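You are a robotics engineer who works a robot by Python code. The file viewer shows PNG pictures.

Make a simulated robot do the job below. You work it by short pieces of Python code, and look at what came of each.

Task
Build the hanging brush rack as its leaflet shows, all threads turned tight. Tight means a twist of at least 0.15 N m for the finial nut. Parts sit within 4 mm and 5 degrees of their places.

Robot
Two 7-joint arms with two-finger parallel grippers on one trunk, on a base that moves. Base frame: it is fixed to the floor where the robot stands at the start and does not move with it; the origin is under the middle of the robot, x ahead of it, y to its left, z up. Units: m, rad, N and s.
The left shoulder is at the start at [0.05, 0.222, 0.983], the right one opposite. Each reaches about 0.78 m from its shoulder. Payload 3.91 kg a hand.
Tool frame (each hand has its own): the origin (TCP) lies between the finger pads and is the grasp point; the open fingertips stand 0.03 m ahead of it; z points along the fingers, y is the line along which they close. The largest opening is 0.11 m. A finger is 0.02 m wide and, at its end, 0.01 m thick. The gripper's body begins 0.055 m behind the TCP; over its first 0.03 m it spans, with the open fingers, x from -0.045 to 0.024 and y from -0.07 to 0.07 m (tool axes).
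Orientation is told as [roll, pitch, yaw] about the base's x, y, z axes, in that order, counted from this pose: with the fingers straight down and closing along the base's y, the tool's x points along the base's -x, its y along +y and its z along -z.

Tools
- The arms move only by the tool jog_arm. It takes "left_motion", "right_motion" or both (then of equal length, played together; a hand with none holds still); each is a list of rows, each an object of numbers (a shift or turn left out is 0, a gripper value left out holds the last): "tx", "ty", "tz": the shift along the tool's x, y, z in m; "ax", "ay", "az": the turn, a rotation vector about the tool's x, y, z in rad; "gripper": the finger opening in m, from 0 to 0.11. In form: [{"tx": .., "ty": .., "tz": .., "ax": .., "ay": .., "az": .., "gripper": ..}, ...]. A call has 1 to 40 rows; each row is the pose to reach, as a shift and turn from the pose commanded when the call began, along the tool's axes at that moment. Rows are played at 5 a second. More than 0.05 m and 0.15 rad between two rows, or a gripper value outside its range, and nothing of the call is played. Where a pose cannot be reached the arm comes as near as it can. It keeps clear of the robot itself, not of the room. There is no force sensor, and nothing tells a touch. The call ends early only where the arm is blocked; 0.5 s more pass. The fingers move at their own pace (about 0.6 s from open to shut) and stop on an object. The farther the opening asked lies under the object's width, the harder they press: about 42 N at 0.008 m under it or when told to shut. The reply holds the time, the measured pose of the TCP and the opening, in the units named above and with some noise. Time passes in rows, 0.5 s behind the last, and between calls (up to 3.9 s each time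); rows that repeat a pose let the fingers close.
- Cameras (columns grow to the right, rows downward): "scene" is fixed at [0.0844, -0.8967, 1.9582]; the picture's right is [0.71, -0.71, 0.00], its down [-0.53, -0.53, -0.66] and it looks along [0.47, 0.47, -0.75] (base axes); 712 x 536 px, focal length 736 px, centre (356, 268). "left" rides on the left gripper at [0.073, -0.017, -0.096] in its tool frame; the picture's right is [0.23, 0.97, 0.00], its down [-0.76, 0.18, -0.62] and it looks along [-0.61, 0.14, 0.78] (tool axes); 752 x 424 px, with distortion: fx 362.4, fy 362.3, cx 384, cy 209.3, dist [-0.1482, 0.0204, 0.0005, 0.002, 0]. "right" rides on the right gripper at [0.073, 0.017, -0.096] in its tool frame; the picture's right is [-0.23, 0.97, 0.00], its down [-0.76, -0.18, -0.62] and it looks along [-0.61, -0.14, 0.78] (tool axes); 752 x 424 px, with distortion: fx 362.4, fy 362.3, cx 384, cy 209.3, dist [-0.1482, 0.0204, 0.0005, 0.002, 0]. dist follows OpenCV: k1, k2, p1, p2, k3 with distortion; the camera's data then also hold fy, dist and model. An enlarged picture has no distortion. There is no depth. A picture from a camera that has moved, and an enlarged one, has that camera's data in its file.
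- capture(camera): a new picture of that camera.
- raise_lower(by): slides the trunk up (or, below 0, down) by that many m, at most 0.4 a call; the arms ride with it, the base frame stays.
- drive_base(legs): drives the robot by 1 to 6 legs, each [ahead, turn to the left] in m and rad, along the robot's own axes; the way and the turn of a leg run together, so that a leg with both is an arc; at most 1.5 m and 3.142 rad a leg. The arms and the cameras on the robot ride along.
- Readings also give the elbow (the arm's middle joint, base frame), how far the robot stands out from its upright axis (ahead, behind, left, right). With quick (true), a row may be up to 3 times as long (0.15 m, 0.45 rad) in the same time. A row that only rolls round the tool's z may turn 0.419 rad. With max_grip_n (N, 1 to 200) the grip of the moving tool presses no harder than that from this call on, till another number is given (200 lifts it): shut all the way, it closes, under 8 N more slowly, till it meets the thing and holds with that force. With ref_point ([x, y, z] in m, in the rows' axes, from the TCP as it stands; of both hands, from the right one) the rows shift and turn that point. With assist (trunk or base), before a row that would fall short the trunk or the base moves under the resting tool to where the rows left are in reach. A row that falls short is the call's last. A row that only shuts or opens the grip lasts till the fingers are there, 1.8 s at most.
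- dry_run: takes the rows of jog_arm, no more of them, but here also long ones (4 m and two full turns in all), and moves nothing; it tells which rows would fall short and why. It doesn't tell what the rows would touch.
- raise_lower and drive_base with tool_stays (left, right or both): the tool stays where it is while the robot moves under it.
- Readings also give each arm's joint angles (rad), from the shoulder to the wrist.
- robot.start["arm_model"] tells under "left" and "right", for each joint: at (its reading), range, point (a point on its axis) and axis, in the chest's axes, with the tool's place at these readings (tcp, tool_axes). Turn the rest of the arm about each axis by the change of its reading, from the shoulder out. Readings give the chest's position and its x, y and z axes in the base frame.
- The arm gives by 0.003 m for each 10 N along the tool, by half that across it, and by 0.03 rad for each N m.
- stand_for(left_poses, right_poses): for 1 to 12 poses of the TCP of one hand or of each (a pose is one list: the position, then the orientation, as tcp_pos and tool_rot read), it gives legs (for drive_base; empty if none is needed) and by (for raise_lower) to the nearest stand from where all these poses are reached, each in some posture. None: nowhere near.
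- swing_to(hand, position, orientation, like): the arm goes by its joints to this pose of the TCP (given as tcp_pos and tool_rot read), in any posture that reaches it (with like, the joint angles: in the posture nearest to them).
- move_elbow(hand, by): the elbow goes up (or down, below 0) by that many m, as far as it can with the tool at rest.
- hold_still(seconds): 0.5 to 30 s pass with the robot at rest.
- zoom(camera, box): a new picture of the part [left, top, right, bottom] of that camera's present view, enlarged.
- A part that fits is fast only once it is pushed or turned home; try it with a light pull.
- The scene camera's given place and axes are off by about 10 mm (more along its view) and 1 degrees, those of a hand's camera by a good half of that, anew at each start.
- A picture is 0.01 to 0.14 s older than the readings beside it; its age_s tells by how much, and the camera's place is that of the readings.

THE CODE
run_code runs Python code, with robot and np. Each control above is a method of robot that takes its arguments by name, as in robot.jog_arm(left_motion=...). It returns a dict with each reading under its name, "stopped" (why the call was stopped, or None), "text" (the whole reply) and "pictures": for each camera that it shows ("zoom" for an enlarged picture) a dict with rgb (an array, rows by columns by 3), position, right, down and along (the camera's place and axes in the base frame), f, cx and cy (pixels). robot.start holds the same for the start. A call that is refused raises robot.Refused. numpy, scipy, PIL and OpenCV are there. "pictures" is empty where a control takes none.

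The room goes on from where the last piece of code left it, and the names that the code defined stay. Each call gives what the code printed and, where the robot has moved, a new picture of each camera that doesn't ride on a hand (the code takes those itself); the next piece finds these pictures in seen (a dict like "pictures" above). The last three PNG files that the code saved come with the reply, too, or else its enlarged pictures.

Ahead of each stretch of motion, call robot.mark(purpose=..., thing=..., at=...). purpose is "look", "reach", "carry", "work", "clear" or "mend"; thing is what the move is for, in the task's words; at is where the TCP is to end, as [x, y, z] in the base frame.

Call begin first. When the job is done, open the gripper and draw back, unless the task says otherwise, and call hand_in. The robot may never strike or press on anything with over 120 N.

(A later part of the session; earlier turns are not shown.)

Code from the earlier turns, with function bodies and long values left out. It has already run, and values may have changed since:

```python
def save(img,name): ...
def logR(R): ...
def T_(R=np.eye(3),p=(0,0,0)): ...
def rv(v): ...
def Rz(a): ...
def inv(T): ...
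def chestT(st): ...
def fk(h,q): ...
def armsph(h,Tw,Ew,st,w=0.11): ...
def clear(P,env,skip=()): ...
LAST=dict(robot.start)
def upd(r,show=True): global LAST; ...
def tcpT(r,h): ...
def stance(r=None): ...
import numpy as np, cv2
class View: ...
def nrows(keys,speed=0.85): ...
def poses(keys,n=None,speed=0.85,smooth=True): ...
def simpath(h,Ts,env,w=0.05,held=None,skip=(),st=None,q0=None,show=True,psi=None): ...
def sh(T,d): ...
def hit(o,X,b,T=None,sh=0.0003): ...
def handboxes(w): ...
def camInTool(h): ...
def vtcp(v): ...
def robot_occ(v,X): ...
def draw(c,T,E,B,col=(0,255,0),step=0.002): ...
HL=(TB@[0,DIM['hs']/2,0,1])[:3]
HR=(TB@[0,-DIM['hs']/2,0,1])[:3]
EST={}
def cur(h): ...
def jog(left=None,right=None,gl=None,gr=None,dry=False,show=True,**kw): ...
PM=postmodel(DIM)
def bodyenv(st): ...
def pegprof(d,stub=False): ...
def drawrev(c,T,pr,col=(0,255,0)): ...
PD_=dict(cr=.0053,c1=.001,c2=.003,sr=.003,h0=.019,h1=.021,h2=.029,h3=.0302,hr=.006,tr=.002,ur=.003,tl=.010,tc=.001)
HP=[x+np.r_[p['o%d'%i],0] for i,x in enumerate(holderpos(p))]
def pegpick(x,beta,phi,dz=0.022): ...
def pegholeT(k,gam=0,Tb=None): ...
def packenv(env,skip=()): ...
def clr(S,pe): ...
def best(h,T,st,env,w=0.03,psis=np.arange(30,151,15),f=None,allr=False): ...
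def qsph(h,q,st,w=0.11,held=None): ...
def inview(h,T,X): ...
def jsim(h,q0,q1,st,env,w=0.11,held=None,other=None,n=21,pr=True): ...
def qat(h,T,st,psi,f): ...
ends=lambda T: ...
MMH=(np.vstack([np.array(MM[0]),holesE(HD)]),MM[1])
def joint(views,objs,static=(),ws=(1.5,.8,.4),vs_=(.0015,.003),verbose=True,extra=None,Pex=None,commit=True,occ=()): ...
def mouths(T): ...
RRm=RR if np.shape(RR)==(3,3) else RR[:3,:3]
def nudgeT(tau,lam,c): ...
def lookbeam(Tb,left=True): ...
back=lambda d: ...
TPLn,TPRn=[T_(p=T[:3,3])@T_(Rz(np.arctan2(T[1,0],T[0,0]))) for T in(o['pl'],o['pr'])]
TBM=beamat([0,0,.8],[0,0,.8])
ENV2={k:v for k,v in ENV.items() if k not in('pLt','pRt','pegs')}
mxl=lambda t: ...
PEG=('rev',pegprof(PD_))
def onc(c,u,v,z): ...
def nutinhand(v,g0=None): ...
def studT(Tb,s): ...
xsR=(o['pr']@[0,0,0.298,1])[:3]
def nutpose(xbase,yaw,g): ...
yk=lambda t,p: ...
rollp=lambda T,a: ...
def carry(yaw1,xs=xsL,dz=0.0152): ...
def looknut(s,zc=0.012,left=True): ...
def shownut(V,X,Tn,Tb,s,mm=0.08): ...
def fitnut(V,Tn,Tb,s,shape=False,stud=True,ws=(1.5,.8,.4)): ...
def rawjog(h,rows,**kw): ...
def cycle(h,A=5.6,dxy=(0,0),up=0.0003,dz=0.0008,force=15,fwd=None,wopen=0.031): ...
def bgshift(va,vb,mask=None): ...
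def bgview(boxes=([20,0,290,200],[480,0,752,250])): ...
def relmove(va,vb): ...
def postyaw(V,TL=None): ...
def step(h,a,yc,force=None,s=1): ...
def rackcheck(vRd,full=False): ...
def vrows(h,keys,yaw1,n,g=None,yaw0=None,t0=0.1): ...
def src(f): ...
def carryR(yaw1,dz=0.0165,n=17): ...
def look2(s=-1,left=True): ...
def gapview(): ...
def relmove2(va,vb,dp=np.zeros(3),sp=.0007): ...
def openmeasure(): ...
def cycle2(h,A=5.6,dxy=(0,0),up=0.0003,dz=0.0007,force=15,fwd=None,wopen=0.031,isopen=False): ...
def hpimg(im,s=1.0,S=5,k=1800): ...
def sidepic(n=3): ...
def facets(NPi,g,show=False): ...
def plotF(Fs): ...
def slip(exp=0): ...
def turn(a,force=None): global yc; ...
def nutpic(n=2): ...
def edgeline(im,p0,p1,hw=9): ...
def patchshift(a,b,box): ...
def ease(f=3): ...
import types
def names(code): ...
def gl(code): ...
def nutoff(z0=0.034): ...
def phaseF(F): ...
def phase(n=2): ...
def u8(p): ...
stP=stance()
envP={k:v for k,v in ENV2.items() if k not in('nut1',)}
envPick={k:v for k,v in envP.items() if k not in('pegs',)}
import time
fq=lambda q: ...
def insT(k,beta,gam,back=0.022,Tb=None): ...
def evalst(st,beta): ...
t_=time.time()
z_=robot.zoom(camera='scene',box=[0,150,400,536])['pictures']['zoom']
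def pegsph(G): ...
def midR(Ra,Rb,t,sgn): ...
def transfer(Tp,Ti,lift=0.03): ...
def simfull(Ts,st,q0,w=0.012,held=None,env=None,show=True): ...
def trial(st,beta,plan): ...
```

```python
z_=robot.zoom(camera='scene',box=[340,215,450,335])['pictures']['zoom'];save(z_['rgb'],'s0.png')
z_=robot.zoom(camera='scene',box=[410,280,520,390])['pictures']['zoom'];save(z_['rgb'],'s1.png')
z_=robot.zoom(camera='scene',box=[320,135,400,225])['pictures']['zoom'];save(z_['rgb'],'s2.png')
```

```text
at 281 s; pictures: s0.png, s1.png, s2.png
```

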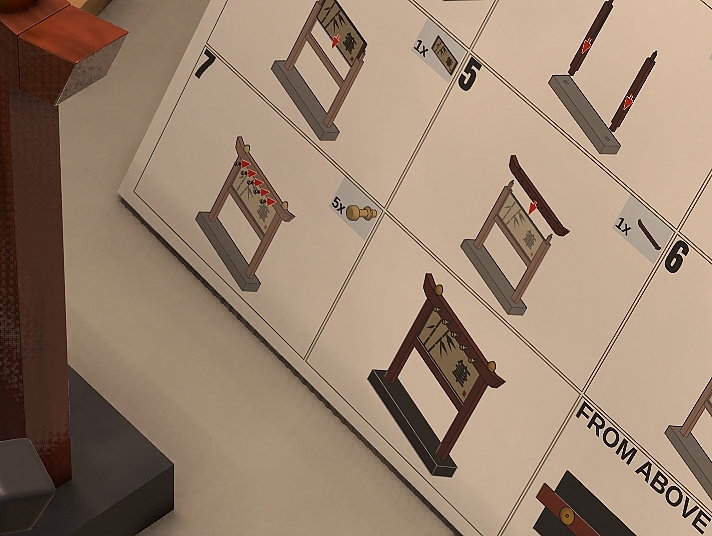

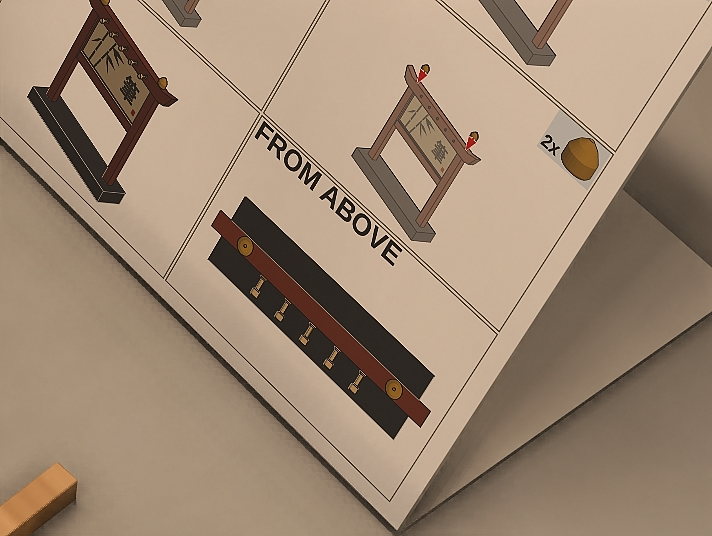

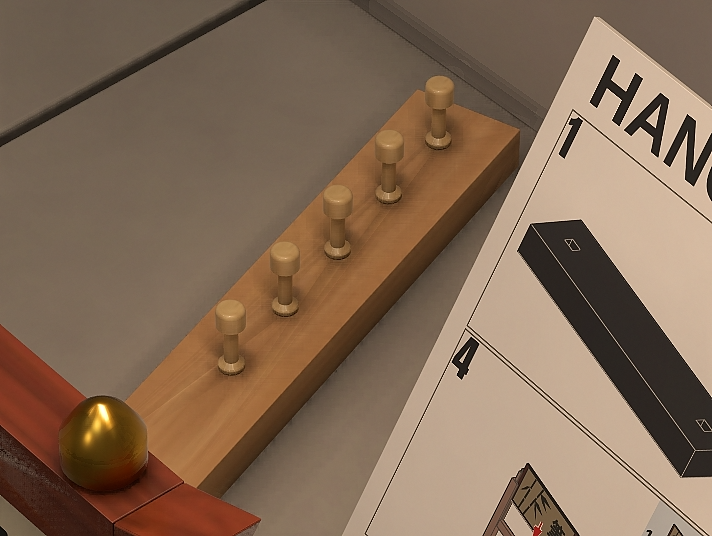

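```python
def postgrip(z=1.01,a=0.0,back=0.0,front=0.0,yaw=0.0,up=False):
    zt=RRm@Rz(yaw)@np.array([0,np.cos(a),np.sin(a)]);yt=RRm@Rz(yaw)@np.array([1. if up else -1.,0,0]);xt=np.cross(yt,zt)
    return T_(np.stack([xt,yt,zt],1),np.array([*xsR[:2],z])-zt*(0.016+back)-RRm[:,0]*front)
envR={k:v for k,v in envP.items()}
for st_ in [(0.2918,0.0014,-0.3,1.0),(0.2918,0.0014,-0.3,0.95),(0.2918,0.0014,-0.2,0.95),(0.31,-0.005,-0.2,0.95),(0.2918,0.0014,-0.38,0.97)]:
    print(st_,evalst(st_,1.0))
    for up_ in(False,True):
        for a_ in(0,0.3):
            print('   grip up',up_,a_,best('right',postgrip(a=a_,up=up_),st_,envR,w=0.03,psis=np.arange(0,151,10)))
    print('   watch',best('right',postgrip(a=0.0,back=0.07,front=0.02),st_,envR,w=0.06,psis=np.arange(0,151,10)))
print(cur('right').round(3))
```

```text
(0.2918, 0.0014, -0.3, 1.0) ([(1.51, -0.9, 75), (1.51, -0.9, 60), (1.51, -0.3, 75)], [(1.0, 0.4, 105), (1.26, 0, 135), (1.44, 0.4, 120)])
   grip up False 0 (1.51, 40, array([ 0.85,  0.65, -0.37,  1.62, -0.78,  1.41,  2.2 ]), (0.075, 'beR', 15), (0.23, 'chest', 0))
   grip up False 0.3 (1.51, 20, array([ 0.64,  0.37, -0.08,  1.62,  2.3 , -1.45, -0.92]), (0.069, 'table', 9), (0.165, 'chest', 0))
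   grip up True 0 (1.51, 40, array([ 0.85,  0.65, -0.37,  1.62, -0.78,  1.41, -0.94]), (0.075, 'beR', 15), (0.23, 'chest', 0))
   grip up True 0.3 (1.51, 20, array([ 0.64,  0.37, -0.08,  1.62,  2.3 , -1.45,  2.22]), (0.069, 'table', 9), (0.165, 'chest', 0))
   watch (1.51, 50, array([ 0.86,  0.86, -0.43,  1.54, -0.56,  1.51,  2.06]), (0.14, 'beR', 15), (0.264, 'chest', 0))
(0.2918, 0.0014, -0.3, 0.95) ([(1.51, -0.9, 90), (1.51, -0.9, 75), (1.51, -0.3, 75)], [(1.12, 0.4, 105), (1.12, 0.4, 120), (1.44, 0.4, 120)])
   grip up False 0 (1.51, 30, array([ 0.94,  0.54, -0.25,  1.6 ,  2.27, -1.48, -0.76]), (0.075, 'beR', 15), (0.221, 'chest', 0))
   grip up False 0.3 (1.51, 30, array([ 0.77,  0.51, -0.23,  1.64, -0.69,  1.31,  2.23]), (0.062, 'table', 9), (0.204, 'chest', 0))
   grip up True 0 (1.51, 30, array([ 0.94,  0.54, -0.25,  1.6 ,  2.27, -1.48,  2.38]), (0.075, 'beR', 15), (0.221, 'chest', 0))
   grip up True 0.3 (1.51, 30, array([ 0.77,  0.51, -0.23,  1.64, -0.69,  1.31, -0.91]), (0.062, 'table', 9), (0.204, 'chest', 0))
   watch (1.51, 50, array([ 1.02,  0.88, -0.49,  1.51, -0.5 ,  1.49,  2.14]), (0.14, 'beR', 15), (0.271, 'chest', 0))
(0.2918, 0.0014, -0.2, 0.95) ([(1.46, -0.6, 105), (1.51, -0.9, 75), (0.94, -0.3, 75)], [(1.2, 0.4, 105), (1.19, 0.4, 120), (1.35, 0.4, 120)])
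   grip up False 0 (1.51, 30, array([ 0.83,  0.65, -0.12,  1.7 ,  2.29, -1.47, -0.72]), (0.075, 'beR', 15), (0.233, 'chest', 0))
   grip up False 0.3 (1.51, 40, array([ 0.68,  0.73, -0.22,  1.74, -0.53,  1.21,  2.15]), (0.07, 'table', 9), (0.237, 'chest', 0))
   grip up True 0 (1.51, 30, array([ 0.83,  0.65, -0.12,  1.7 ,  2.29, -1.47,  2.42]), (0.075, 'beR', 15), (0.233, 'chest', 0))
   grip up True 0.3 (1.51, 40, array([ 0.68,  0.73, -0.22,  1.74, -0.53,  1.21, -0.99]), (0.07, 'table', 9), (0.237, 'chest', 0))
   watch (1.51, 50, array([ 0.85,  1.01, -0.3 ,  1.61, -0.48,  1.47,  2.17]), (0.138, 'table', 9), (0.263, 'chest', 27))
(0.31, -0.005, -0.2, 0.95) ([(1.51, -0.9, 90), (1.51, -0.9, 75), (1.51, -0.3, 75)], [(0.9, 0.4, 120), (0.94, 0, 135), (1.02, 0.4, 135)])
   grip up False 0 (1.51, 30, array([ 0.78,  0.66, -0.08,  1.79,  2.3 , -1.44, -0.68]), (0.066, 'table', 1), (0.232, 'chest', 0))
   grip up False 0.3 (1.51, 40, array([ 0.62,  0.74, -0.17,  1.83, -0.54,  1.18,  2.17]), (0.065, 'table', 9), (0.237, 'chest', 0))
   grip up True 0 (1.51, 30, array([ 0.78,  0.66, -0.08,  1.79,  2.3 , -1.44,  2.46]), (0.066, 'table', 1), (0.232, 'chest', 0))
   grip up True 0.3 (1.51, 40, array([ 0.62,  0.74, -0.17,  1.83, -0.54,  1.18, -0.97]), (0.065, 'table', 9), (0.237, 'chest', 0))
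   watch (1.51, 50, array([ 0.76,  1.03, -0.22,  1.7 , -0.47,  1.44,  2.19]), (0.134, 'table', 9), (0.244, 'chest', 27))
(0.2918, 0.0014, -0.38, 0.97) ([(1.51, -0.9, 75), (1.51, -0.9, 75), (1.51, -0.6, 60)], [(1.07, 0.4, 105), (1.04, 0.4, 120), (1.47, 0.4, 120)])
   grip up False 0 (1.51, 40, array([ 1.01,  0.56, -0.48,  1.52, -0.76,  1.42,  2.22]), (0.075, 'beR', 15), (0.226, 'chest', 0))
   grip up False 0.3 (1.51, 20, array([ 0.77,  0.31, -0.18,  1.55,  2.31, -1.44, -0.89]), (0.064, 'table', 9), (0.168, 'chest', 0))
   grip up True 0 (1.51, 40, array([ 1.01,  0.56, -0.48,  1.52, -0.76,  1.42, -0.92]), (0.075, 'beR', 15), (0.226, 'chest', 0))
   grip up True 0.3 (1.51, 20, array([ 0.77,  0.31, -0.18,  1.55,  2.31, -1.44,  2.25]), (0.064, 'table', 9), (0.168, 'chest', 0))
   watch (1.51, 60, array([ 1.16,  0.86, -0.79,  1.44, -0.39,  1.46,  1.98]), (0.14, 'beR', 15), (0.269, 'chest', 0))
[[ 0.543 -0.007  0.84   0.56 ]
 [-0.84  -0.005  0.543 -0.269]
 [ 0.    -1.    -0.009  1.105]
 [ 0.     0.     0.     1.   ]]
at 281 s; pictures: none, as the robot has not moved
```

```python
BETA=1.0
stN=(0.2918,0.0014,-0.30,0.975)
def diag(z=1.01,back=0.0,th=np.pi/4,a=0.0):
    zt=RRm@np.array([np.sin(th)*np.cos(a),np.cos(th)*np.cos(a),np.sin(a)]);yt=RRm@np.array([-np.cos(th),np.sin(th),0]);xt=np.cross(yt,zt)
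    return T_(np.stack([xt,yt,zt],1),np.array([*xsR[:2],z])-zt*(0.023+back))
ride=chestT(stN)@inv(chestT(stP))
PR2=diag(back=0.11);PR1=inv(ride)@PR2
Tp2=pegpick(HP[2],BETA,-0.8);PL2=T_(Tp2[:3,:3],[0.868,0.095,0.99]);PL1=inv(ride)@PL2
print(PL1[:3,3],PR1[:3,3])
Lc=cur('left');Rc=cur('right')
keysL=[Lc,sh(Lc,[0,0,0.04]),T_(midR(Lc[:3,:3],PL1[:3,:3],0.2,0)[0],[0.725,0.02,1.195]),T_(midR(Lc[:3,:3],PL1[:3,:3],0.65,0)[0],[0.81,-0.04,1.175]),PL1]
nA=16
TsL=poses(keysL,nA);TsR=poses([Rc,PR1],nA)
print(nrows(keysL,0.95),nrows([Rc,PR1],0.95))
oL=simpath('left',TsL,{k:v for k,v in envP.items() if k!='nL'},w=0.033);oR=simpath('right',TsR,envP,w=0.08)
qL1,qR1=oL[-1][0],oR[-1][0]
pe=packenv(envP)
for t in np.linspace(0,2,9):
    st_=(stP[0],stP[1],stP[2]+(stN[2]-stP[2])*min(t,1),stP[3]+(stN[3]-stP[3])*max(t-1,0))
    print(round(t,2),clr(qsph('left',qL1,st_,0.03),pe),clr(qsph('right',qR1,st_,0.07),pe))
TH2=sh(Tp2,-0.02*Tp2[:3,2]+[0,0,0.02])
TsL2=poses([PL2,TH2,Tp2],9);TsR2=poses([PR2,diag()],9)
_=simpath('left',TsL2,envPick,w=0.03,st=stN,q0=qL1);_=simpath('right',TsR2,envP,w=0.06,st=stN,q0=qR1)
print(jog(left=TsL,right=TsR,dry=True)[:300])
```

```text
[ 0.869 -0.086  1.14 ] [ 0.455 -0.389  1.16 ]
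15 14
  left 0 [0.694 0.034 1.141] [ 2.4   1.11 -1.75  2.07 -0.98  1.88 -0.71] psi90 m0.13 (0.0048, 'beL', 33) 
  left 1 [0.694 0.034 1.164] [ 2.45  1.07 -1.75  2.01 -0.94  1.92 -0.73] psi90 m0.09 (0.0269, 'beL', 33) 
  left 2 [0.702 0.031 1.185] [ 2.52  1.06 -1.79  1.95 -0.93  1.91 -0.71] psi90 m0.10 (0.0466, 'beL', 33) 
  left 4 [0.727 0.019 1.195] [ 2.53  1.09 -1.8   1.92 -1.01  1.81 -0.58] psi87 m0.20 (0.0592, 'beL', 33) 
  left 6 [ 0.758 -0.001  1.191] [ 2.5   1.13 -1.81  1.91 -1.12  1.64 -0.44] psi85 m0.36 (0.0716, 'beam', 33) 
  left 8 [ 0.789 -0.024  1.182] [ 2.44  1.17 -1.83  1.91 -1.21  1.45 -0.28] psi85 m0.53 (0.0873, 'beam', 33) 
  left 10 [ 0.821 -0.048  1.171] [ 2.33  1.2  -1.81  1.91 -1.33  1.24 -0.11] psi85 m0.60 (0.0957, 'beL', 26) 
  left 12 [ 0.849 -0.07   1.155] [ 2.28  1.22 -1.89  1.92 -1.41  0.97  0.08] psi88 m0.60 (0.0964, 'beam', 26) 
  left 14 [ 0.865 -0.084  1.143] [ 2.27  1.22 -1.97  1.91 -1.47  0.78  0.21] psi91 m0.59 (0.0973, 'beam', 26) 
  left 15 [ 0.869 -0.086  1.14 ] [ 2.24  1.23 -1.96  1.91 -1.49  0.75  0.24] psi91 m0.60 (0.0945, 'beL', 11) 
  right 0 [ 0.558 -0.272  1.106] [ 0.37  0.59 -0.17  2.38  1.47 -0.89 -1.82] psi35 m0.13 (0.0697, 'beR', 33) 
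  right 2 [ 0.548 -0.284  1.111] [ 0.33  0.61 -0.1   2.39  1.52 -0.9  -1.69] psi35 m0.12 (0.0823, 'beR', 33) 
  right 4 [ 0.532 -0.302  1.12 ] [ 0.28  0.64  0.01  2.4   1.59 -0.9  -1.47] psi35 m0.11 (0.0997, 'beR', 39) 
  right 6 [ 0.516 -0.32   1.128] [ 0.24  0.68  0.12  2.41  1.67 -0.92 -1.24] psi35 m0.10 (0.1188, 'beR', 39) 
  right 7 [ 0.508 -0.329  1.132] [ 0.22  0.69  0.18  2.41  1.7  -0.93 -1.13] psi35 m0.10 (0.1294, 'beR', 39) 
  right 8 [ 0.499 -0.338  1.137] [ 0.2   0.71  0.23  2.41  1.74 -0.94 -1.01] psi35 m0.10 (0.1389, 'beR', 33) 
  right 10 [ 0.483 -0.356  1.145] [ 0.16  0.74  0.35  2.4   1.8  -0.97 -0.77] psi35 m0.12 (0.1586, 'beR', 33) 
  right 12 [ 0.467 -0.375  1.154] [ 0.13  0.78  0.45  2.38  1.87 -1.   -0.54] psi35 m0.14 (0.18, 'beR', 33) 
  right 14 [ 0.457 -0.386  1.159] [ 0.11  0.81  0.52  2.36  1.91 -1.03 -0.39] psi35 m0.16 (0.1946, 'beR', 33) 
  right 15 [ 0.455 -0.389  1.16 ] [ 0.11  0.82  0.53  2.35  1.92 -1.03 -0.35] psi35 m0.16 (0.1978, 'beR', 33) 
0.0 (0.095, 'beL', 11) (0.197, 'beR', 33)
0.25 (0.086, 'nL', 26) (0.169, 'beR', 33)
0.5 (0.081, 'nL', 26) (0.137, 'beR', 39)
0.75 (0.077, 'beL', 26) (0.104, 'beR', 39)
1.0 (0.077, 'beL', 26) (0.074, 'beR', 39)
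1.25 (0.064, 'beL', 26) (0.057, 'beR', 39)
1.5 (0.059, 'block', 3) (0.056, 'beR', 39)
1.75 (0.039, 'block', 3) (0.058, 'beR', 39)
2.0 (0.029, 'block', 4) (0.076, 'beR', 39)
  left 0 [0.872 0.091 0.982] [ 2.23  1.21 -1.98  1.91 -1.51  0.71  0.25] psi93 m0.58 (0.0307, 'block', 4) 
  left 1 [0.882 0.084 0.963] [ 2.2   1.18 -2.03  1.89 -1.54  0.64  0.27] psi96 m0.53 (0.0356, 'block', 4) 
  left 2 [0.893 0.074 0.94 ] [ 2.15  1.14 -2.06  1.86 -1.59  0.57  0.3 ] psi99 m0.51 (0.041, 'block', 3) 
  left 3 [0.904 0.064 0.917] [ 2.1   1.09 -2.09  1.83 -1.64  0.5   0.34] psi102 m0.48 (0.0462, 'block', 3) 
  left 4 [0.914 0.055 0.893] [ 2.05  1.04 -2.12  1.78 -1.7   0.42  0.39] psi105 m0.45 (0.052, 'block', 3) 
  left 5 [0.924 0.045 0.87 ] [ 1.96  1.   -2.1   1.74 -1.77  0.38  0.44] psi106 m0.46 (0.0578, 'block', 3) 
  left 6 [0.934 0.036 0.846] [ 1.89  0.95 -2.1   1.68 -1.84  0.33  0.5 ] psi108 m0.47 (0.0445, 'holder', 33) 
  left 7 [0.941 0.028 0.826] [ 1.84  0.91 -2.1   1.63 -1.9   0.29  0.55] psi109 m0.47 (0.0249, 'holder', 33) 
  left 8 [0.945 0.025 0.817] [ 1.8   0.89 -2.08  1.61 -1.93  0.27  0.57] psi109 m0.48 (0.0159, 'holder', 33) 
  right 0 [ 0.571 -0.316  1.01 ] [ 0.13  0.81  0.5   2.35  1.9  -1.03 -0.34] psi35 m0.16 (0.0719, 'beR', 39) 
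  right 1 [ 0.58  -0.309  1.01 ] [ 0.16  0.83  0.43  2.35  1.86 -0.99 -0.32] psi37 m0.16 (0.0636, 'beR', 39) 
  right 2 [ 0.592 -0.299  1.01 ] [ 0.21  0.84  0.35  2.35  1.8  -0.95 -0.29] psi38 m0.16 (0.0552, 'beR', 39) 
  right 3 [ 0.603 -0.29   1.01 ] [ 0.27  0.85  0.26  2.35  1.75 -0.91 -0.26] psi40 m0.16 (0.0494, 'beR', 39) 
  right 4 [ 0.615 -0.28   1.01 ] [ 0.32  0.85  0.17  2.34  1.69 -0.87 -0.22] psi41 m0.17 (0.0389, 'pR', 33) 
  right 5 [ 0.626 -0.271  1.01 ] [ 0.39  0.84  0.09  2.33  1.63 -0.86 -0.18] psi41 m0.18 (0.0283, 'pR', 33) 
  right 6 [ 0.638 -0.261  1.01 ] [ 0.45  0.81  0.01  2.32  1.56 -0.85 -0.15] psi41 m0.19 (0.0176, 'pR', 33) 
  right 7 [ 0.647 -0.253  1.01 ] [ 0.49  0.79 -0.05  2.31  1.51 -0.84 -0.12] psi41 m0.20 (0.0102, 'pR', 33) 
  right 8 [ 0.651 -0.25   1.01 ] [ 0.52  0.78 -0.08  2.3   1.49 -0.84 -0.11] psi41 m0.21 (0.0087, 'pR', 33) 
every row is in reach
at 281 s; pictures: scene
```

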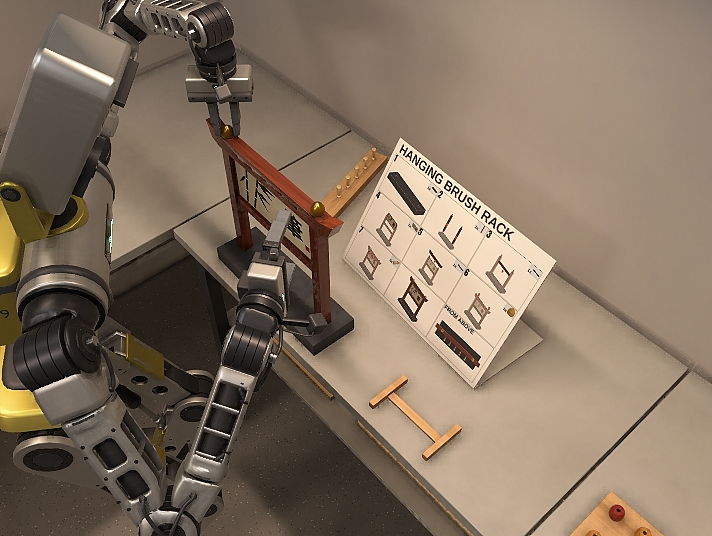

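```python
vb_=View('left').cover([480,60,752,400],2)
Xb=np.array([0.33,0.42,0.82]);cb_=vb_.at(Xb,0.6,(900,900),0.7)
Tb_,hs_=ENV2['block']
cn=np.array([[sx,sy,sz] for sx in(-1,1) for sy in(-1,1) for sz in(-1,1)])*hs_@Tb_[:3,:3].T+Tb_[:3,3]
for i in range(8):
    for j in range(i):
        if bin(i^j).count('1')==1:cb_.dots(np.linspace(cn[i],cn[j],30),(0,255,0))
save(cb_.im,'s0.png');print(vb_.T()[:3,3])
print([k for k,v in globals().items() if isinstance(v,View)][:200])
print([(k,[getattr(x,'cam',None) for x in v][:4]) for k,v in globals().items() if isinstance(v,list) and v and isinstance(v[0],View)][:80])
```

```text
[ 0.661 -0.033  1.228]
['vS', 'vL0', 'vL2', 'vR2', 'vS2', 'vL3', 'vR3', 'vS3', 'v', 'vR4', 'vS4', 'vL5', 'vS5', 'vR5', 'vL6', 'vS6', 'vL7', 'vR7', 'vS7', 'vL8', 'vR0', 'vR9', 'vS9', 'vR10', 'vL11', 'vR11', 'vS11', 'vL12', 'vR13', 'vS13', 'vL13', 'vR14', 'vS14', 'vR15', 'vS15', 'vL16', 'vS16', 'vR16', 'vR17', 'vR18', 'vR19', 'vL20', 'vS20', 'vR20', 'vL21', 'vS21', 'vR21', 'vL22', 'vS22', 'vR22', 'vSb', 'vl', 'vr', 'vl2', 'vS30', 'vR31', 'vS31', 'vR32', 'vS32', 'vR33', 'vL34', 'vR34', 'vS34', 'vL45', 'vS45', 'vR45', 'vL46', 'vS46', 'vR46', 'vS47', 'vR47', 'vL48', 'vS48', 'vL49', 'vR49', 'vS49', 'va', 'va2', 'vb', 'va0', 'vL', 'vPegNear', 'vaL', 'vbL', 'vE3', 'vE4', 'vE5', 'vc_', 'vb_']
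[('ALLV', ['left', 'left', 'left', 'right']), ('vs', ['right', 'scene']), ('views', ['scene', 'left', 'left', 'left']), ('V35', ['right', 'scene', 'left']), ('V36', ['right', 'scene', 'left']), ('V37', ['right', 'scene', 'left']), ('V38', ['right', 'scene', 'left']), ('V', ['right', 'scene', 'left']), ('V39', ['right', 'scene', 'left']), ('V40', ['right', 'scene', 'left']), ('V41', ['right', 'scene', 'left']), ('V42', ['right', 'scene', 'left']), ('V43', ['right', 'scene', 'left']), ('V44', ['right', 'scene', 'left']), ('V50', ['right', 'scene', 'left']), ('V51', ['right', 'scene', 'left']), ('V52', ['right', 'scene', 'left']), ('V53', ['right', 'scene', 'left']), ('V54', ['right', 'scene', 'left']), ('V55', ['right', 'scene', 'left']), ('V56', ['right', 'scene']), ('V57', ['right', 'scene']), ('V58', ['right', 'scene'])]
at 281 s; pictures: s0.png
```

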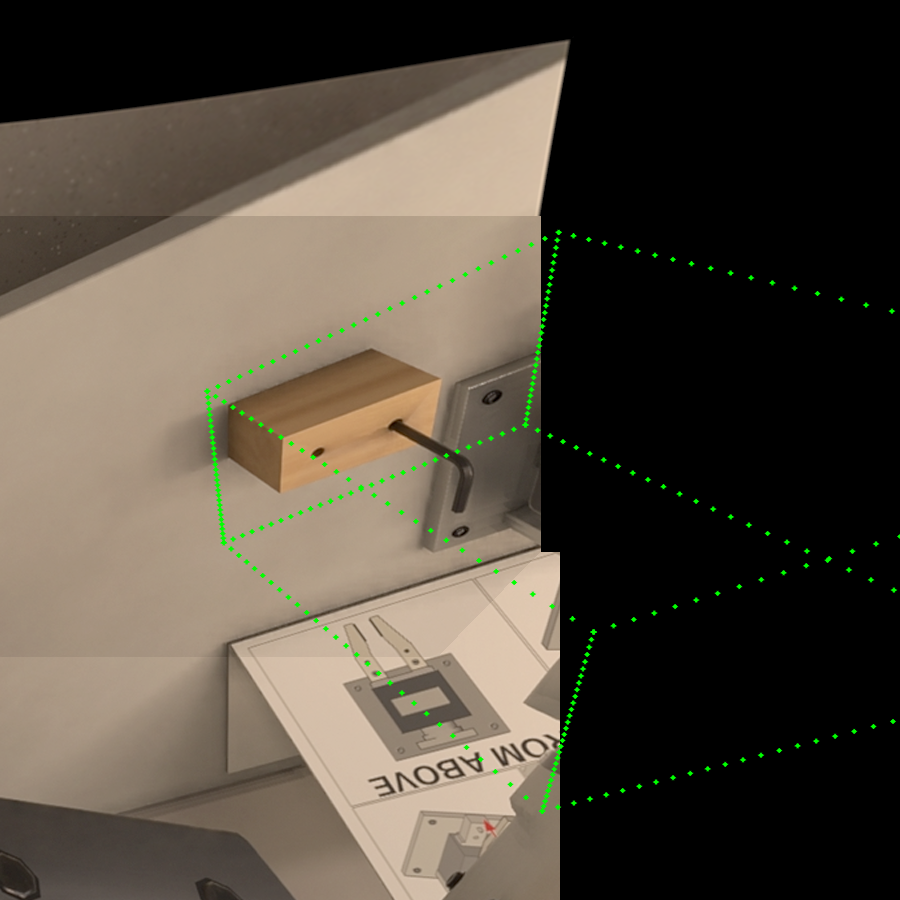

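```python
robot.mark(purpose="reach",thing="peg",at=[float(v) for v in Tp2[:3,3]])
TsL=[Lc]+poses(keysL,15);TsR=[Rc]+poses([Rc,PR1],15)
r=jog(left=TsL,right=TsR,gl=[0.033]*4+[0.03]*12,gr=list(np.linspace(0.108,0.07,16)),max_grip_n=200)
stq=stance();print(stq)
qL1,qR1=np.array(LAST['left_joint angles']),np.array(LAST['right_joint angles'])
for t in np.linspace(0,2,5):
    st_=(stq[0],stq[1],stq[2]+(stN[2]-stq[2])*min(t,1),stq[3]+(stN[3]-stq[3])*max(t-1,0))
    print(round(t,2),clr(qsph('left',qL1,st_,0.03),pe),clr(qsph('right',qR1,st_,0.07),pe))
```

```text
t 284.6 stopped None base [0.2906, 0.0025, -0.612] chest [0.2918, 0.0013, 1.1256] out [0.563, 0.293, 0.561, 0.52]
  left [0.8678, -0.088, 1.1419] [0.008, 0.998, 2.033] w 0.0298 q [2.138, 1.227, -1.845, 1.906, -1.508, 0.778, 0.243] psi 89
  right [0.4548, -0.3893, 1.1591] [1.482, -1.566, -1.105] w 0.0699 q [0.072, 0.834, 0.543, 2.353, 1.936, -1.007, -0.368] psi 37
   err left [-1.1 -1.6  1.7] [-0.  5. -3.]
   err right [ 0.1 -0.5 -1.1] [ 4.  2. -3.]
(0.2918, 0.0013, -0.612, 1.1256)
0.0 (0.092, 'beL', 11) (0.198, 'beR', 33)
0.5 (0.081, 'nL', 26) (0.138, 'beR', 39)
1.0 (0.076, 'beL', 26) (0.074, 'beR', 39)
1.5 (0.059, 'block', 3) (0.058, 'beR', 39)
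2.0 (0.031, 'block', 4) (0.08, 'beR', 39)
at 285 s; pictures: scene
```

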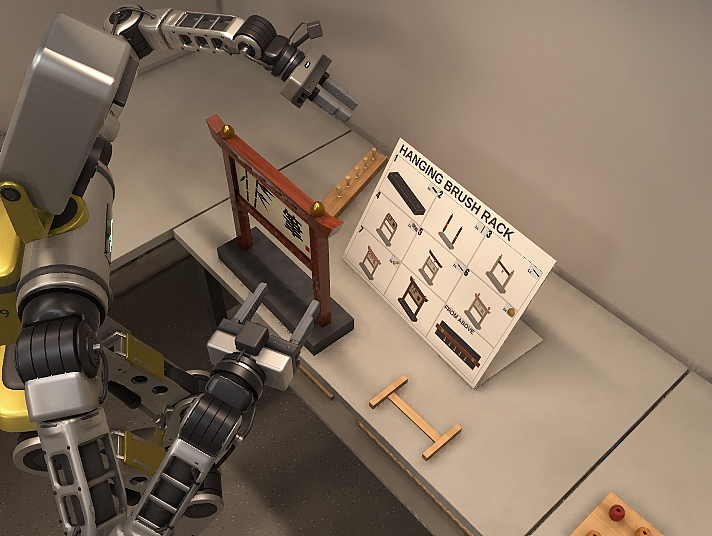

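```python
r=upd(robot.drive_base(legs=[[0.0,0.312]]));EST.clear()
stq=stance();print(stq)
qL1,qR1=np.array(LAST['left_joint angles']),np.array(LAST['right_joint angles'])
for t in np.linspace(0,1,5):
    st_=(stq[0],stq[1],stq[2],stq[3]+(stN[3]-stq[3])*t)
    print(round(t,2),clr(qsph('left',qL1,st_,0.03),pe),clr(qsph('right',qR1,st_,0.07),pe))
print(evalst((stq[0],stq[1],stq[2],0.975),1.0))
```

```text
t 286.1 stopped None base [0.293, 0.0009, -0.296] chest [0.2918, 0.0011, 1.1256] out [0.563, 0.293, 0.561, 0.52]
  left [0.8679, 0.0935, 1.1409] [0.006, 0.995, 2.343] w 0.0298 q [2.138, 1.227, -1.843, 1.904, -1.506, 0.78, 0.239] psi 89
  right [0.5668, -0.3209, 1.1589] [1.557, -1.569, -0.865] w 0.0699 q [0.072, 0.833, 0.545, 2.354, 1.936, -1.009, -0.37] psi 37
(0.2918, 0.0011, -0.296, 1.1256)
0.0 (0.077, 'beL', 26) (0.073, 'beR', 39)
0.25 (0.065, 'beL', 26) (0.057, 'beR', 39)
0.5 (0.058, 'block', 3) (0.056, 'beR', 39)
0.75 (0.038, 'block', 3) (0.059, 'beR', 39)
1.0 (0.03, 'block', 4) (0.078, 'beR', 39)
([(1.51, -0.9, 75), (1.51, -0.9, 75), (1.51, -0.3, 75)], [(1.14, 0.4, 105), (1.12, 0.4, 120), (1.42, 0.4, 120)])
at 286 s; pictures: scene
```

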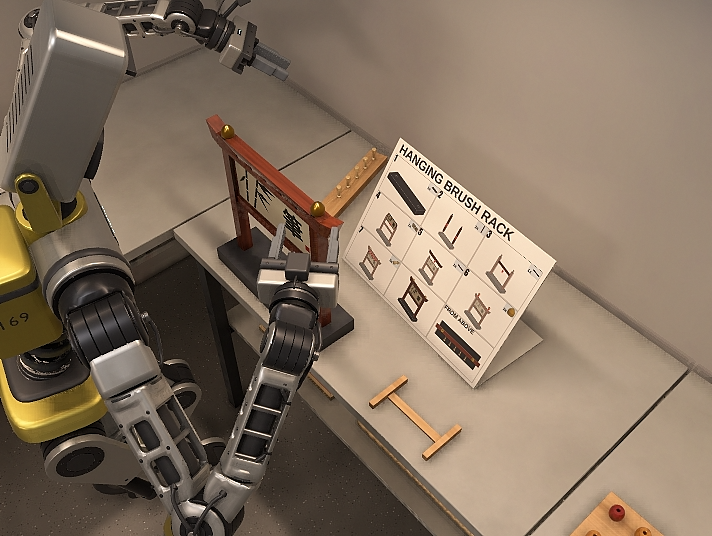

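```python
r=upd(robot.raise_lower(by=-0.15));EST.clear()
stq=stance();print(stq)
vS=View('scene').cover([310,135,400,230],6).around(ends(TBM),6,10)
vL=View('left').cover([200,0,600,240],2)
vR=View('right').cover([100,0,700,260],2)
save(robot.capture(camera='left')['pictures']['left']['rgb'],'l.png');save(robot.capture(camera='right')['pictures']['right']['rgb'],'r.png')
print(pegprof(PD_,False),PEG[0])
```

```text
t 288.5 stopped None base [0.293, 0.001, -0.296] chest [0.293, 0.0012, 0.9779] out [0.563, 0.293, 0.562, 0.518]
  left [0.8673, 0.0955, 0.9904] [0.006, 0.995, 2.345] w 0.0298 q [2.131, 1.229, -1.841, 1.908, -1.513, 0.777, 0.243] psi 89
  right [0.5666, -0.32, 1.0081] [1.707, -1.568, -1.016] w 0.0699 q [0.065, 0.827, 0.546, 2.354, 1.934, -1.007, -0.377] psi 37
(0.293, 0.0012, -0.296, 0.9779)
([(0.005321568988625067, 0), (0.005321568988625067, 0.0011), (0.0029015035269482578, 0.003), (0.0029015035269482578, 0.02003413707922123), (0.005851922271183715, 0.022059066395301738), (0.005851922271183715, 0.029227352135712165), (0.004651922271183715, 0.030894057540119566)], [(0, 1), (1, 0), (4, 0), (5, 0), (6, 0)], [1, 1, 5, 1, 4, 0]) rev
at 289 s; pictures: scene, l.png, r.png
```

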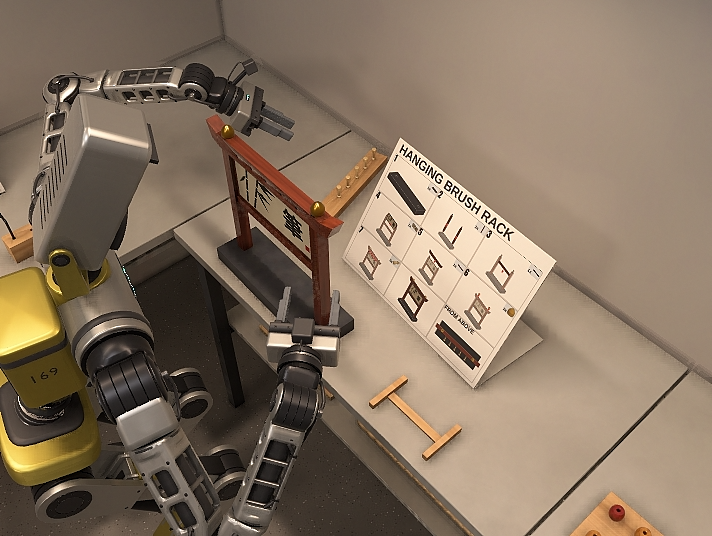

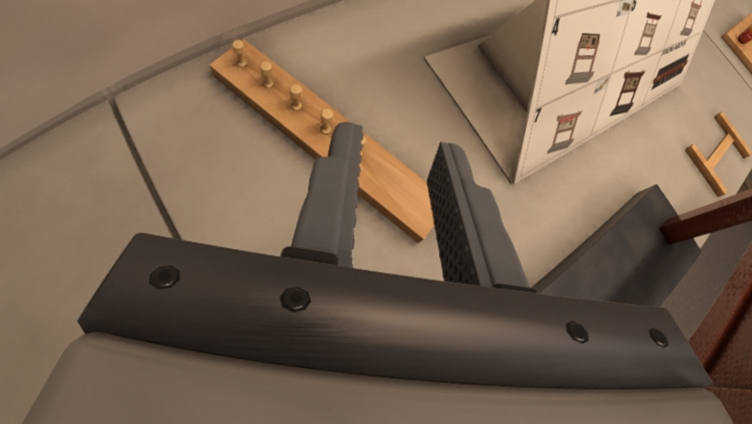

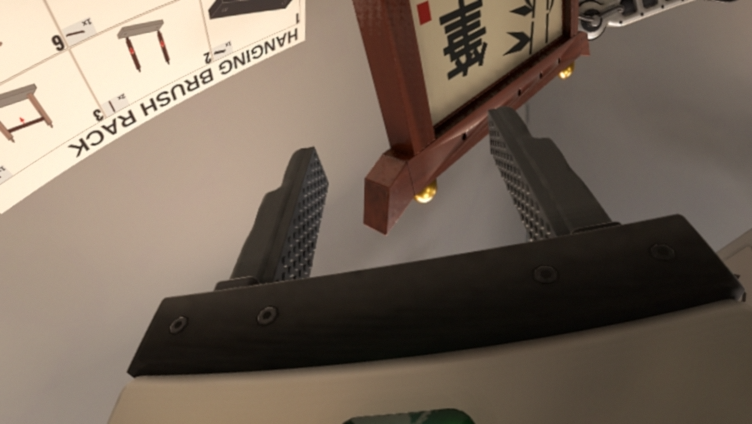

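```python
vS=View('scene').cover([325,140,390,205],6).around(ends(TBM),6,10).around(np.array([[*HL[:2],1.06],[*HL[:2],0.76]]),6).around(np.array([[*HR[:2],1.06],[*HR[:2],0.76]]),6)
vL=View('left').cover([210,25,370,150],4)
PEG0=('rev',pegprof(PD_,False))
objs={'p%d'%i:(T_(p=HP[i]),PEG0,([.002,.002,.0005],[.003,.003,1e-4])) for i in range(2,7)}
oP=joint([vS],objs,[],ws=(2,1,.5),verbose=False)
print([(oP['p%d'%i][:3,3]*1e3).round(1).tolist() for i in range(2,7)])
objs={k:(oP[k],PEG0,([.0004,.0004,.0004],[.003,.003,1e-4])) for k in oP}
oP=joint([vL,vS],objs,[],ws=(6,3,1.5,.7),vs_=(.004,.008),verbose=False);print('left view corr',(vL.d*1e3).round(1))
print('left tcp true-reading',((vtcp(vL)[:3,3]-cur('left')[:3,3])*1e3).round(1),(logR(vtcp(vL)[:3,:3]@cur('left')[:3,:3].T)*1e3).round(1))
vR=View('right').cover([330,0,620,250],3)
oR_=joint([vR,vS],{'b':(TBM,MMH,(.002,[.003,.004,.01])),'pl':(TPLn,PM,(.0005,[.01,.01,.04])),'pr':(TPRn,PM,(.0005,[.01,.01,.04]))},[],ws=(6,3,1.5,.7,.4),vs_=(.004,.008),verbose=False)
print('beam',mouths(oR_['b']),'right view corr',(vR.d*1e3).round(1),'post yaw',joint.p['pr'][5])
print('right tcp true-reading',((vtcp(vR)[:3,3]-cur('right')[:3,3])*1e3).round(1),(logR(vtcp(vR)[:3,:3]@cur('right')[:3,:3].T)*1e3).round(1))
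c1=vL.at(HP[4]+[0,0,.012],0.25,(750,600),0.7)
for k in oP:drawrev(c1,oP[k],PEG0[1])
c2=vR.at(np.array([0.675,-0.17,1.07]),0.35,(750,600),0.7);draw(c2,oR_['b'],*MMH,(255,255,0));draw(c2,oR_['pr'],*PM,(0,255,0))
save(np.hstack([c1.im,c2.im]),'s0.png')
```

```text
[[957.8, 11.4, 779.9], [996.7, 20.4, 779.9], [1035.7, 29.3, 779.9], [1074.6, 38.2, 779.9], [1113.6, 47.2, 779.9]]
left view corr [  0.9  -1.4  -4.1 -15.5   6.3   0.5]
left tcp true-reading [1.7 0.2 6.9] [ 3.9 15.4 -4.2]
beam ([array([0.37, 0.21, 0.5 ]), array([ 1.  ,  0.22, -0.22])], -1.8) right view corr [ 0.4 -2.2 -1.6 -6.5 -1.  -0.4] post yaw -0.011213226779924807
right tcp true-reading [-0.8 -0.  -1.1] [ 4.3 -2.1 -4. ]
at 289 s; pictures: s0.png
```

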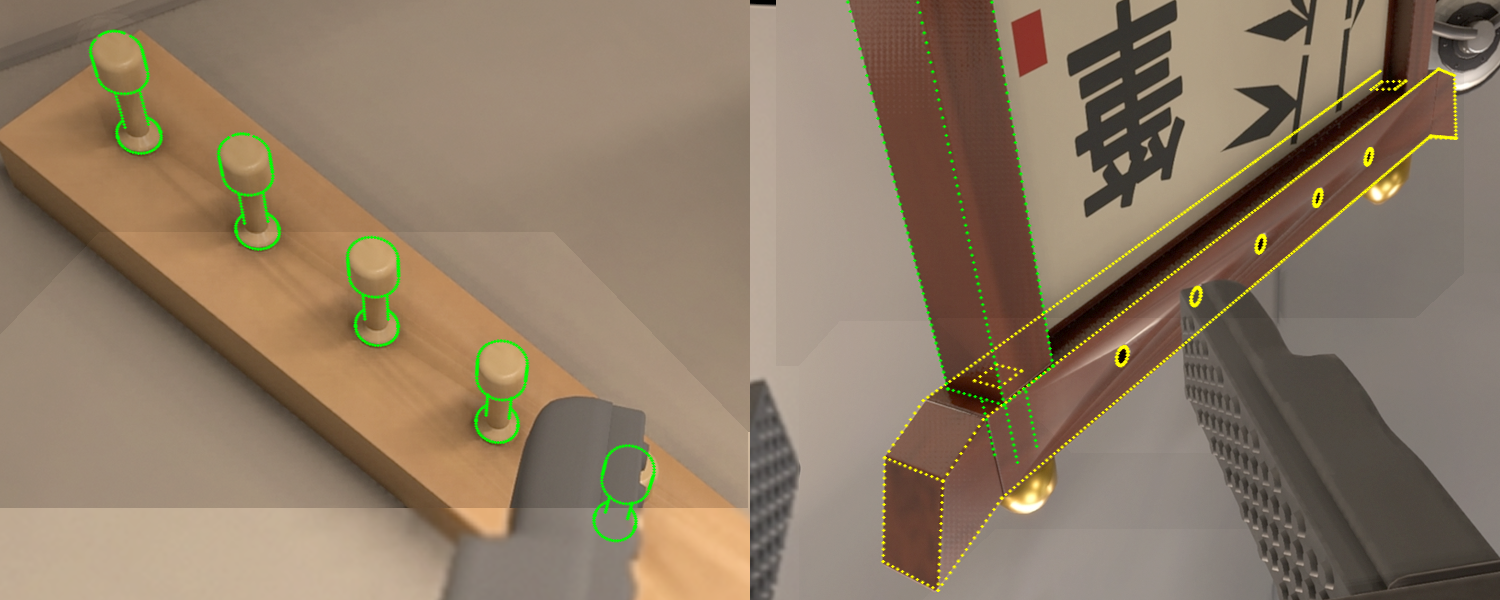

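```python
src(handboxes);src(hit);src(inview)
CT=camInTool('right')
def seen_from(T,w,X):
    Tc=T@CT;Q=(X-Tc[:3,3])@Tc[:3,:3];u=Q[:,:2]/Q[:,2:];r2=(u**2).sum(1);u=u*(1-0.1482*r2+0.0204*r2**2)[:,None]*362.4+[384,209.3]
    Xt=(X-T[:3,3])@T[:3,:3];o_=CT[:3,3];blk=np.zeros(len(X),bool)
    for s_ in(1,-1):
        for (za,zb,th) in[(0.008,0.03,0.011),(-0.06,0.008,0.018)]:
            blk|=hit(o_,Xt,np.array([[-.011,min(s_*w/2,s_*(w/2+th)),za],[.011,max(s_*w/2,s_*(w/2+th)),zb]]),np.eye(4),0)
    blk|=hit(o_,Xt,np.array([[-.045,-.07,-.085],[.024,.07,-.055]]),np.eye(4),0)
    return u.round(0).astype(int).tolist(),blk.astype(int)
for z_ in(0.98,0.995,1.01,1.03):
  for th in(np.pi/4,0.6):
    T=diag(z=z_,th=th);X=np.array([(pegholeT(k,0,TBM)@[0,0,dz,1])[:3] for k in(2,1,0,-1,-2) for dz in(0,0.012)])
    u,b=seen_from(T,0.034,X);print(z_,round(th,2),u[::2],b)
```

```text
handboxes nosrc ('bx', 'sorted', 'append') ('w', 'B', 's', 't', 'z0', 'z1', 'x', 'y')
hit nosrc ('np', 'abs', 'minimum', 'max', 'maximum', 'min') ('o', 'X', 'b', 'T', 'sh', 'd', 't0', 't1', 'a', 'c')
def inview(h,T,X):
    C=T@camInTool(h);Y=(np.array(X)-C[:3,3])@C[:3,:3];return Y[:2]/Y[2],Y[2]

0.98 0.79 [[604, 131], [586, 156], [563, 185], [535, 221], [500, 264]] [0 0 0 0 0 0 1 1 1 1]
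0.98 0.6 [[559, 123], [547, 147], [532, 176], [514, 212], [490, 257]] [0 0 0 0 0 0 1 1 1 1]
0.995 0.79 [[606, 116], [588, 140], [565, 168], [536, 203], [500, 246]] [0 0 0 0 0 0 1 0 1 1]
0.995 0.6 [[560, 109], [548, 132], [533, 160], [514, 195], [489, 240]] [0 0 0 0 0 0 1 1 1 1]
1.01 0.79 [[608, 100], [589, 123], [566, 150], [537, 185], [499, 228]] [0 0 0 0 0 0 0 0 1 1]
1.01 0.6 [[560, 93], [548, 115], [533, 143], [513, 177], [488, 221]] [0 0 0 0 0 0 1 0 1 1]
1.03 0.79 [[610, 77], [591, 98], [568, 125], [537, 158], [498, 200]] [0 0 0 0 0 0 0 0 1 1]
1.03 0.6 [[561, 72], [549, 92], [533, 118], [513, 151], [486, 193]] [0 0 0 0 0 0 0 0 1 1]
at 289 s; pictures: none, as the robot has not moved
```

```python
HPn={i:oP['p%d'%i][:3,3].copy() for i in range(2,7)}
for i in HPn:HPn[i][2]=0.7799
PHI={2:-0.8,3:-0.8,4:-0.7,5:-0.55,6:-0.4}
Tp2=pegpick(HPn[2],BETA,PHI[2]);TH2=sh(Tp2,-0.016*Tp2[:3,2]+[0,0,0.020])
Lc=cur('left');Rc=cur('right');TRg=sh(diag(z=1.02),[0.0012,0.0002,0.001])
TsL=poses([Lc,TH2],8);TsR=poses([Rc,TRg],8)
_=simpath('left',TsL,envPick,w=0.028);_=simpath('right',TsR,envP,w=0.06)
print(jog(left=TsL,right=TsR,dry=True)[:200])
robot.mark(purpose="reach",thing="peg",at=[float(v) for v in Tp2[:3,3]])
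r=jog(left=TsL,right=TsR,gl=0.028,gr=list(np.linspace(0.068,0.056,8)))
save(robot.capture(camera='left')['pictures']['left']['rgb'],'l.png');save(robot.capture(camera='right')['pictures']['right']['rgb'],'r.png')
```

```text
left 0 [0.871 0.092 0.982] [ 2.14  1.22 -1.88  1.91 -1.53  0.74  0.25] psi91 m0.60 (0.0315, 'block', 4) 
  left 1 [0.881 0.083 0.962] [ 2.12  1.19 -1.94  1.89 -1.57  0.67  0.28] psi94 m0.62 (0.0362, 'block', 4) 
  left 2 [0.891 0.074 0.94 ] [ 2.08  1.15 -1.98  1.87 -1.62  0.6   0.31] psi97 m0.59 (0.0406, 'block', 3) 
  left 3 [0.901 0.065 0.918] [ 2.04  1.11 -2.02  1.84 -1.67  0.53  0.35] psi100 m0.55 (0.0455, 'block', 3) 
  left 4 [0.912 0.056 0.896] [ 2.    1.06 -2.06  1.8  -1.72  0.46  0.39] psi103 m0.51 (0.0509, 'block', 3) 
  left 5 [0.922 0.047 0.874] [ 1.93  1.01 -2.05  1.75 -1.78  0.41  0.43] psi104 m0.52 (0.0565, 'block', 3) 
  left 6 [0.932 0.038 0.855] [ 1.87  0.97 -2.05  1.7  -1.83  0.36  0.47] psi106 m0.52 (0.0533, 'holder', 33) 
  left 7 [0.936 0.035 0.846] [ 1.84  0.95 -2.03  1.67 -1.85  0.35  0.48] psi106 m0.53 (0.0446, 'holder', 33) 
  right 0 [ 0.572 -0.316  1.009] [ 0.07  0.85  0.52  2.36  1.92 -0.98 -0.37] psi38 m0.15 (0.0719, 'beR', 39) 
  right 1 [ 0.584 -0.306  1.011] [ 0.13  0.87  0.43  2.36  1.87 -0.93 -0.33] psi40 m0.15 (0.0606, 'beR', 39) 
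  right 2 [ 0.597 -0.295  1.013] [ 0.2   0.88  0.33  2.36  1.81 -0.89 -0.29] psi41 m0.15 (0.0502, 'beR', 39) 
  right 3 [ 0.61  -0.285  1.015] [ 0.28  0.89  0.22  2.35  1.74 -0.85 -0.24] psi43 m0.16 (0.0433, 'beR', 39) 
  right 4 [ 0.623 -0.274  1.017] [ 0.36  0.9   0.11  2.34  1.68 -0.81 -0.19] psi44 m0.17 (0.0316, 'pR', 33) 
  right 5 [ 0.636 -0.263  1.018] [ 0.45  0.88  0.01  2.33  1.6  -0.81 -0.14] psi44 m0.19 (0.0195, 'pR', 33) 
  right 6 [ 0.647 -0.254  1.02 ] [ 0.52  0.85 -0.08  2.31  1.53 -0.8  -0.09] psi44 m0.20 (0.0098, 'pR', 33) 
  right 7 [ 0.652 -0.25   1.021] [ 0.55  0.84 -0.11  2.3   1.5  -0.8  -0.08] psi44 m0.21 (0.008, 'pR', 33) 
every row is in reach
t 290.6 stopped None base [0.293, 0.001, -0.296] chest [0.2927, 0.0006, 0.9752] out [0.646, 0.293, 0.524, 0.526]
  left [0.938, 0.0342, 0.8449] [0.006, 0.998, 2.345] w 0.0277 q [1.805, 0.949, -1.981, 1.653, -1.805, 0.374, 0.417] psi 104
  right [0.6524, -0.2487, 1.0214] [0.981, -1.568, -0.289] w 0.061 q [0.579, 0.888, -0.154, 2.293, 1.515, -0.752, -0.059] psi 47
   err left [ 2.3 -0.3 -1. ] [-1.  4. -2.]
   err right [-0.1  0.9  0.4] [ 1.  3. -0.]
at 291 s; pictures: scene, l.png, r.png
```

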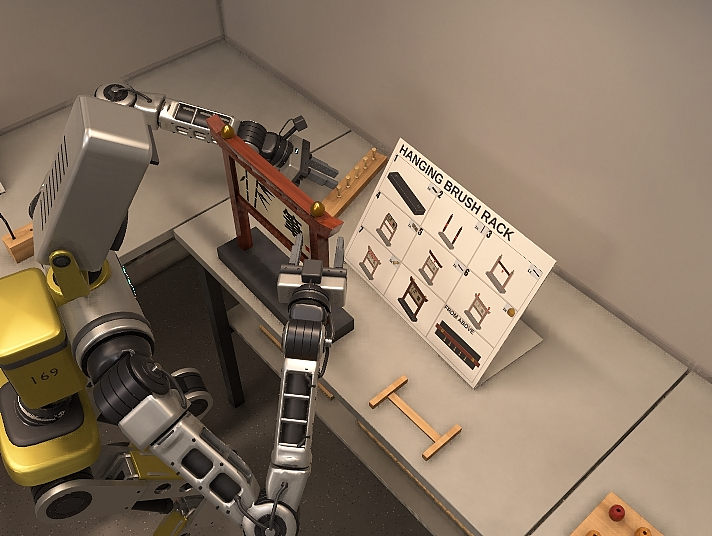

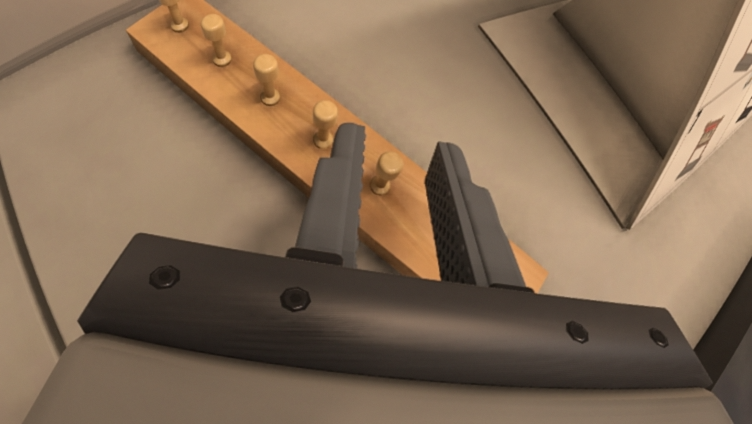

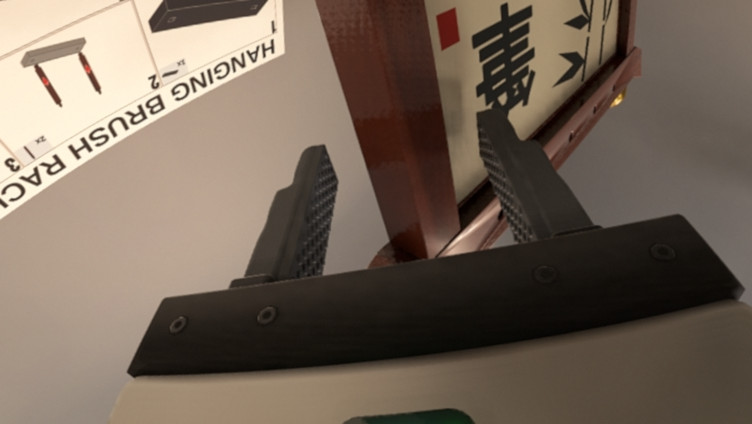

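```python
def pegfit(i,rest,ws=(4,2,1,.5),show=True):
    vL=View('left').cover([150,0,440,215],3.5).cover([340,110,460,210],6)
    objs={'p%d'%j:(T_(p=HPn[j]),PEG0,([.0002,.0002,.0002],[.003,.003,1e-4])) for j in [i]+rest}
    o=joint([vL],objs,[],ws=ws,vs_=(.003,.008),verbose=False);T=vtcp(vL)
    print('true-reading',((T[:3,3]-tcpT(LAST,'left')[:3,3])*1e3).round(1),(logR(T[:3,:3]@tcpT(LAST,'left')[:3,:3].T)*1e3).round(1),'sd',(joint.sd['v0']*1e3).round(1))
    G=inv(T)@o['p%d'%i];print('head in tool',((G@[0,0,.0255,1])[:3]*1e3).round(2),'axis',G[:3,2].round(3))
    if show:
        c=vL.at(HPn[i]+[0.02,0.005,.015],0.14,(1000,700),0.7)
        for k in o:drawrev(c,o[k],PEG0[1])
        save(c.im,'s0.png')
    return vL,G
vL,G2=pegfit(2,[3,4,5])
vR=View('right').cover([300,0,660,260],3);vS=View('scene').around(ends(TBM),6,10)
oR_=joint([vR,vS],{'b':(TBM,MMH,(.002,[.003,.004,.01])),'pl':(TPLn,PM,(.0005,[.01,.01,.04])),'pr':(TPRn,PM,(.0005,[.01,.01,.04]))},[],ws=(4,2,1,.5),vs_=(.002,.005),verbose=False)
print('beam',mouths(oR_['b']),'right view corr',(vR.d*1e3).round(1))
Tpr=oR_['pr'];cP=(inv(vtcp(vR))@Tpr@[0,0,1.021-Tpr[2,3],1])[:3];print('post centre in right tool',cP*1e3)
c2=vR.at(np.array([0.67,-0.21,1.04]),0.2,(900,700),0.7);draw(c2,oR_['b'],*MMH,(255,255,0));draw(c2,oR_['pr'],*PM,(0,255,0));save(c2.im,'s1.png')
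```

```text
true-reading [-0.2 -0.1 -0.3] [2.7 1.4 0.4] sd [0.6 0.8 0.6 4.3 3.3 2.5]
head in tool [-16.35   1.21  46.67] axis [ 0.839  0.003 -0.545]
beam ([array([ 0.21, -0.12,  0.8 ]), array([ 0.75, -0.12,  0.1 ])], -1.3) right view corr [-0.9 -1.3 -0.4 -0.4 -2.5  1.2]
post centre in right tool [-0.359  0.921 20.695]
at 291 s; pictures: s0.png, s1.png
```

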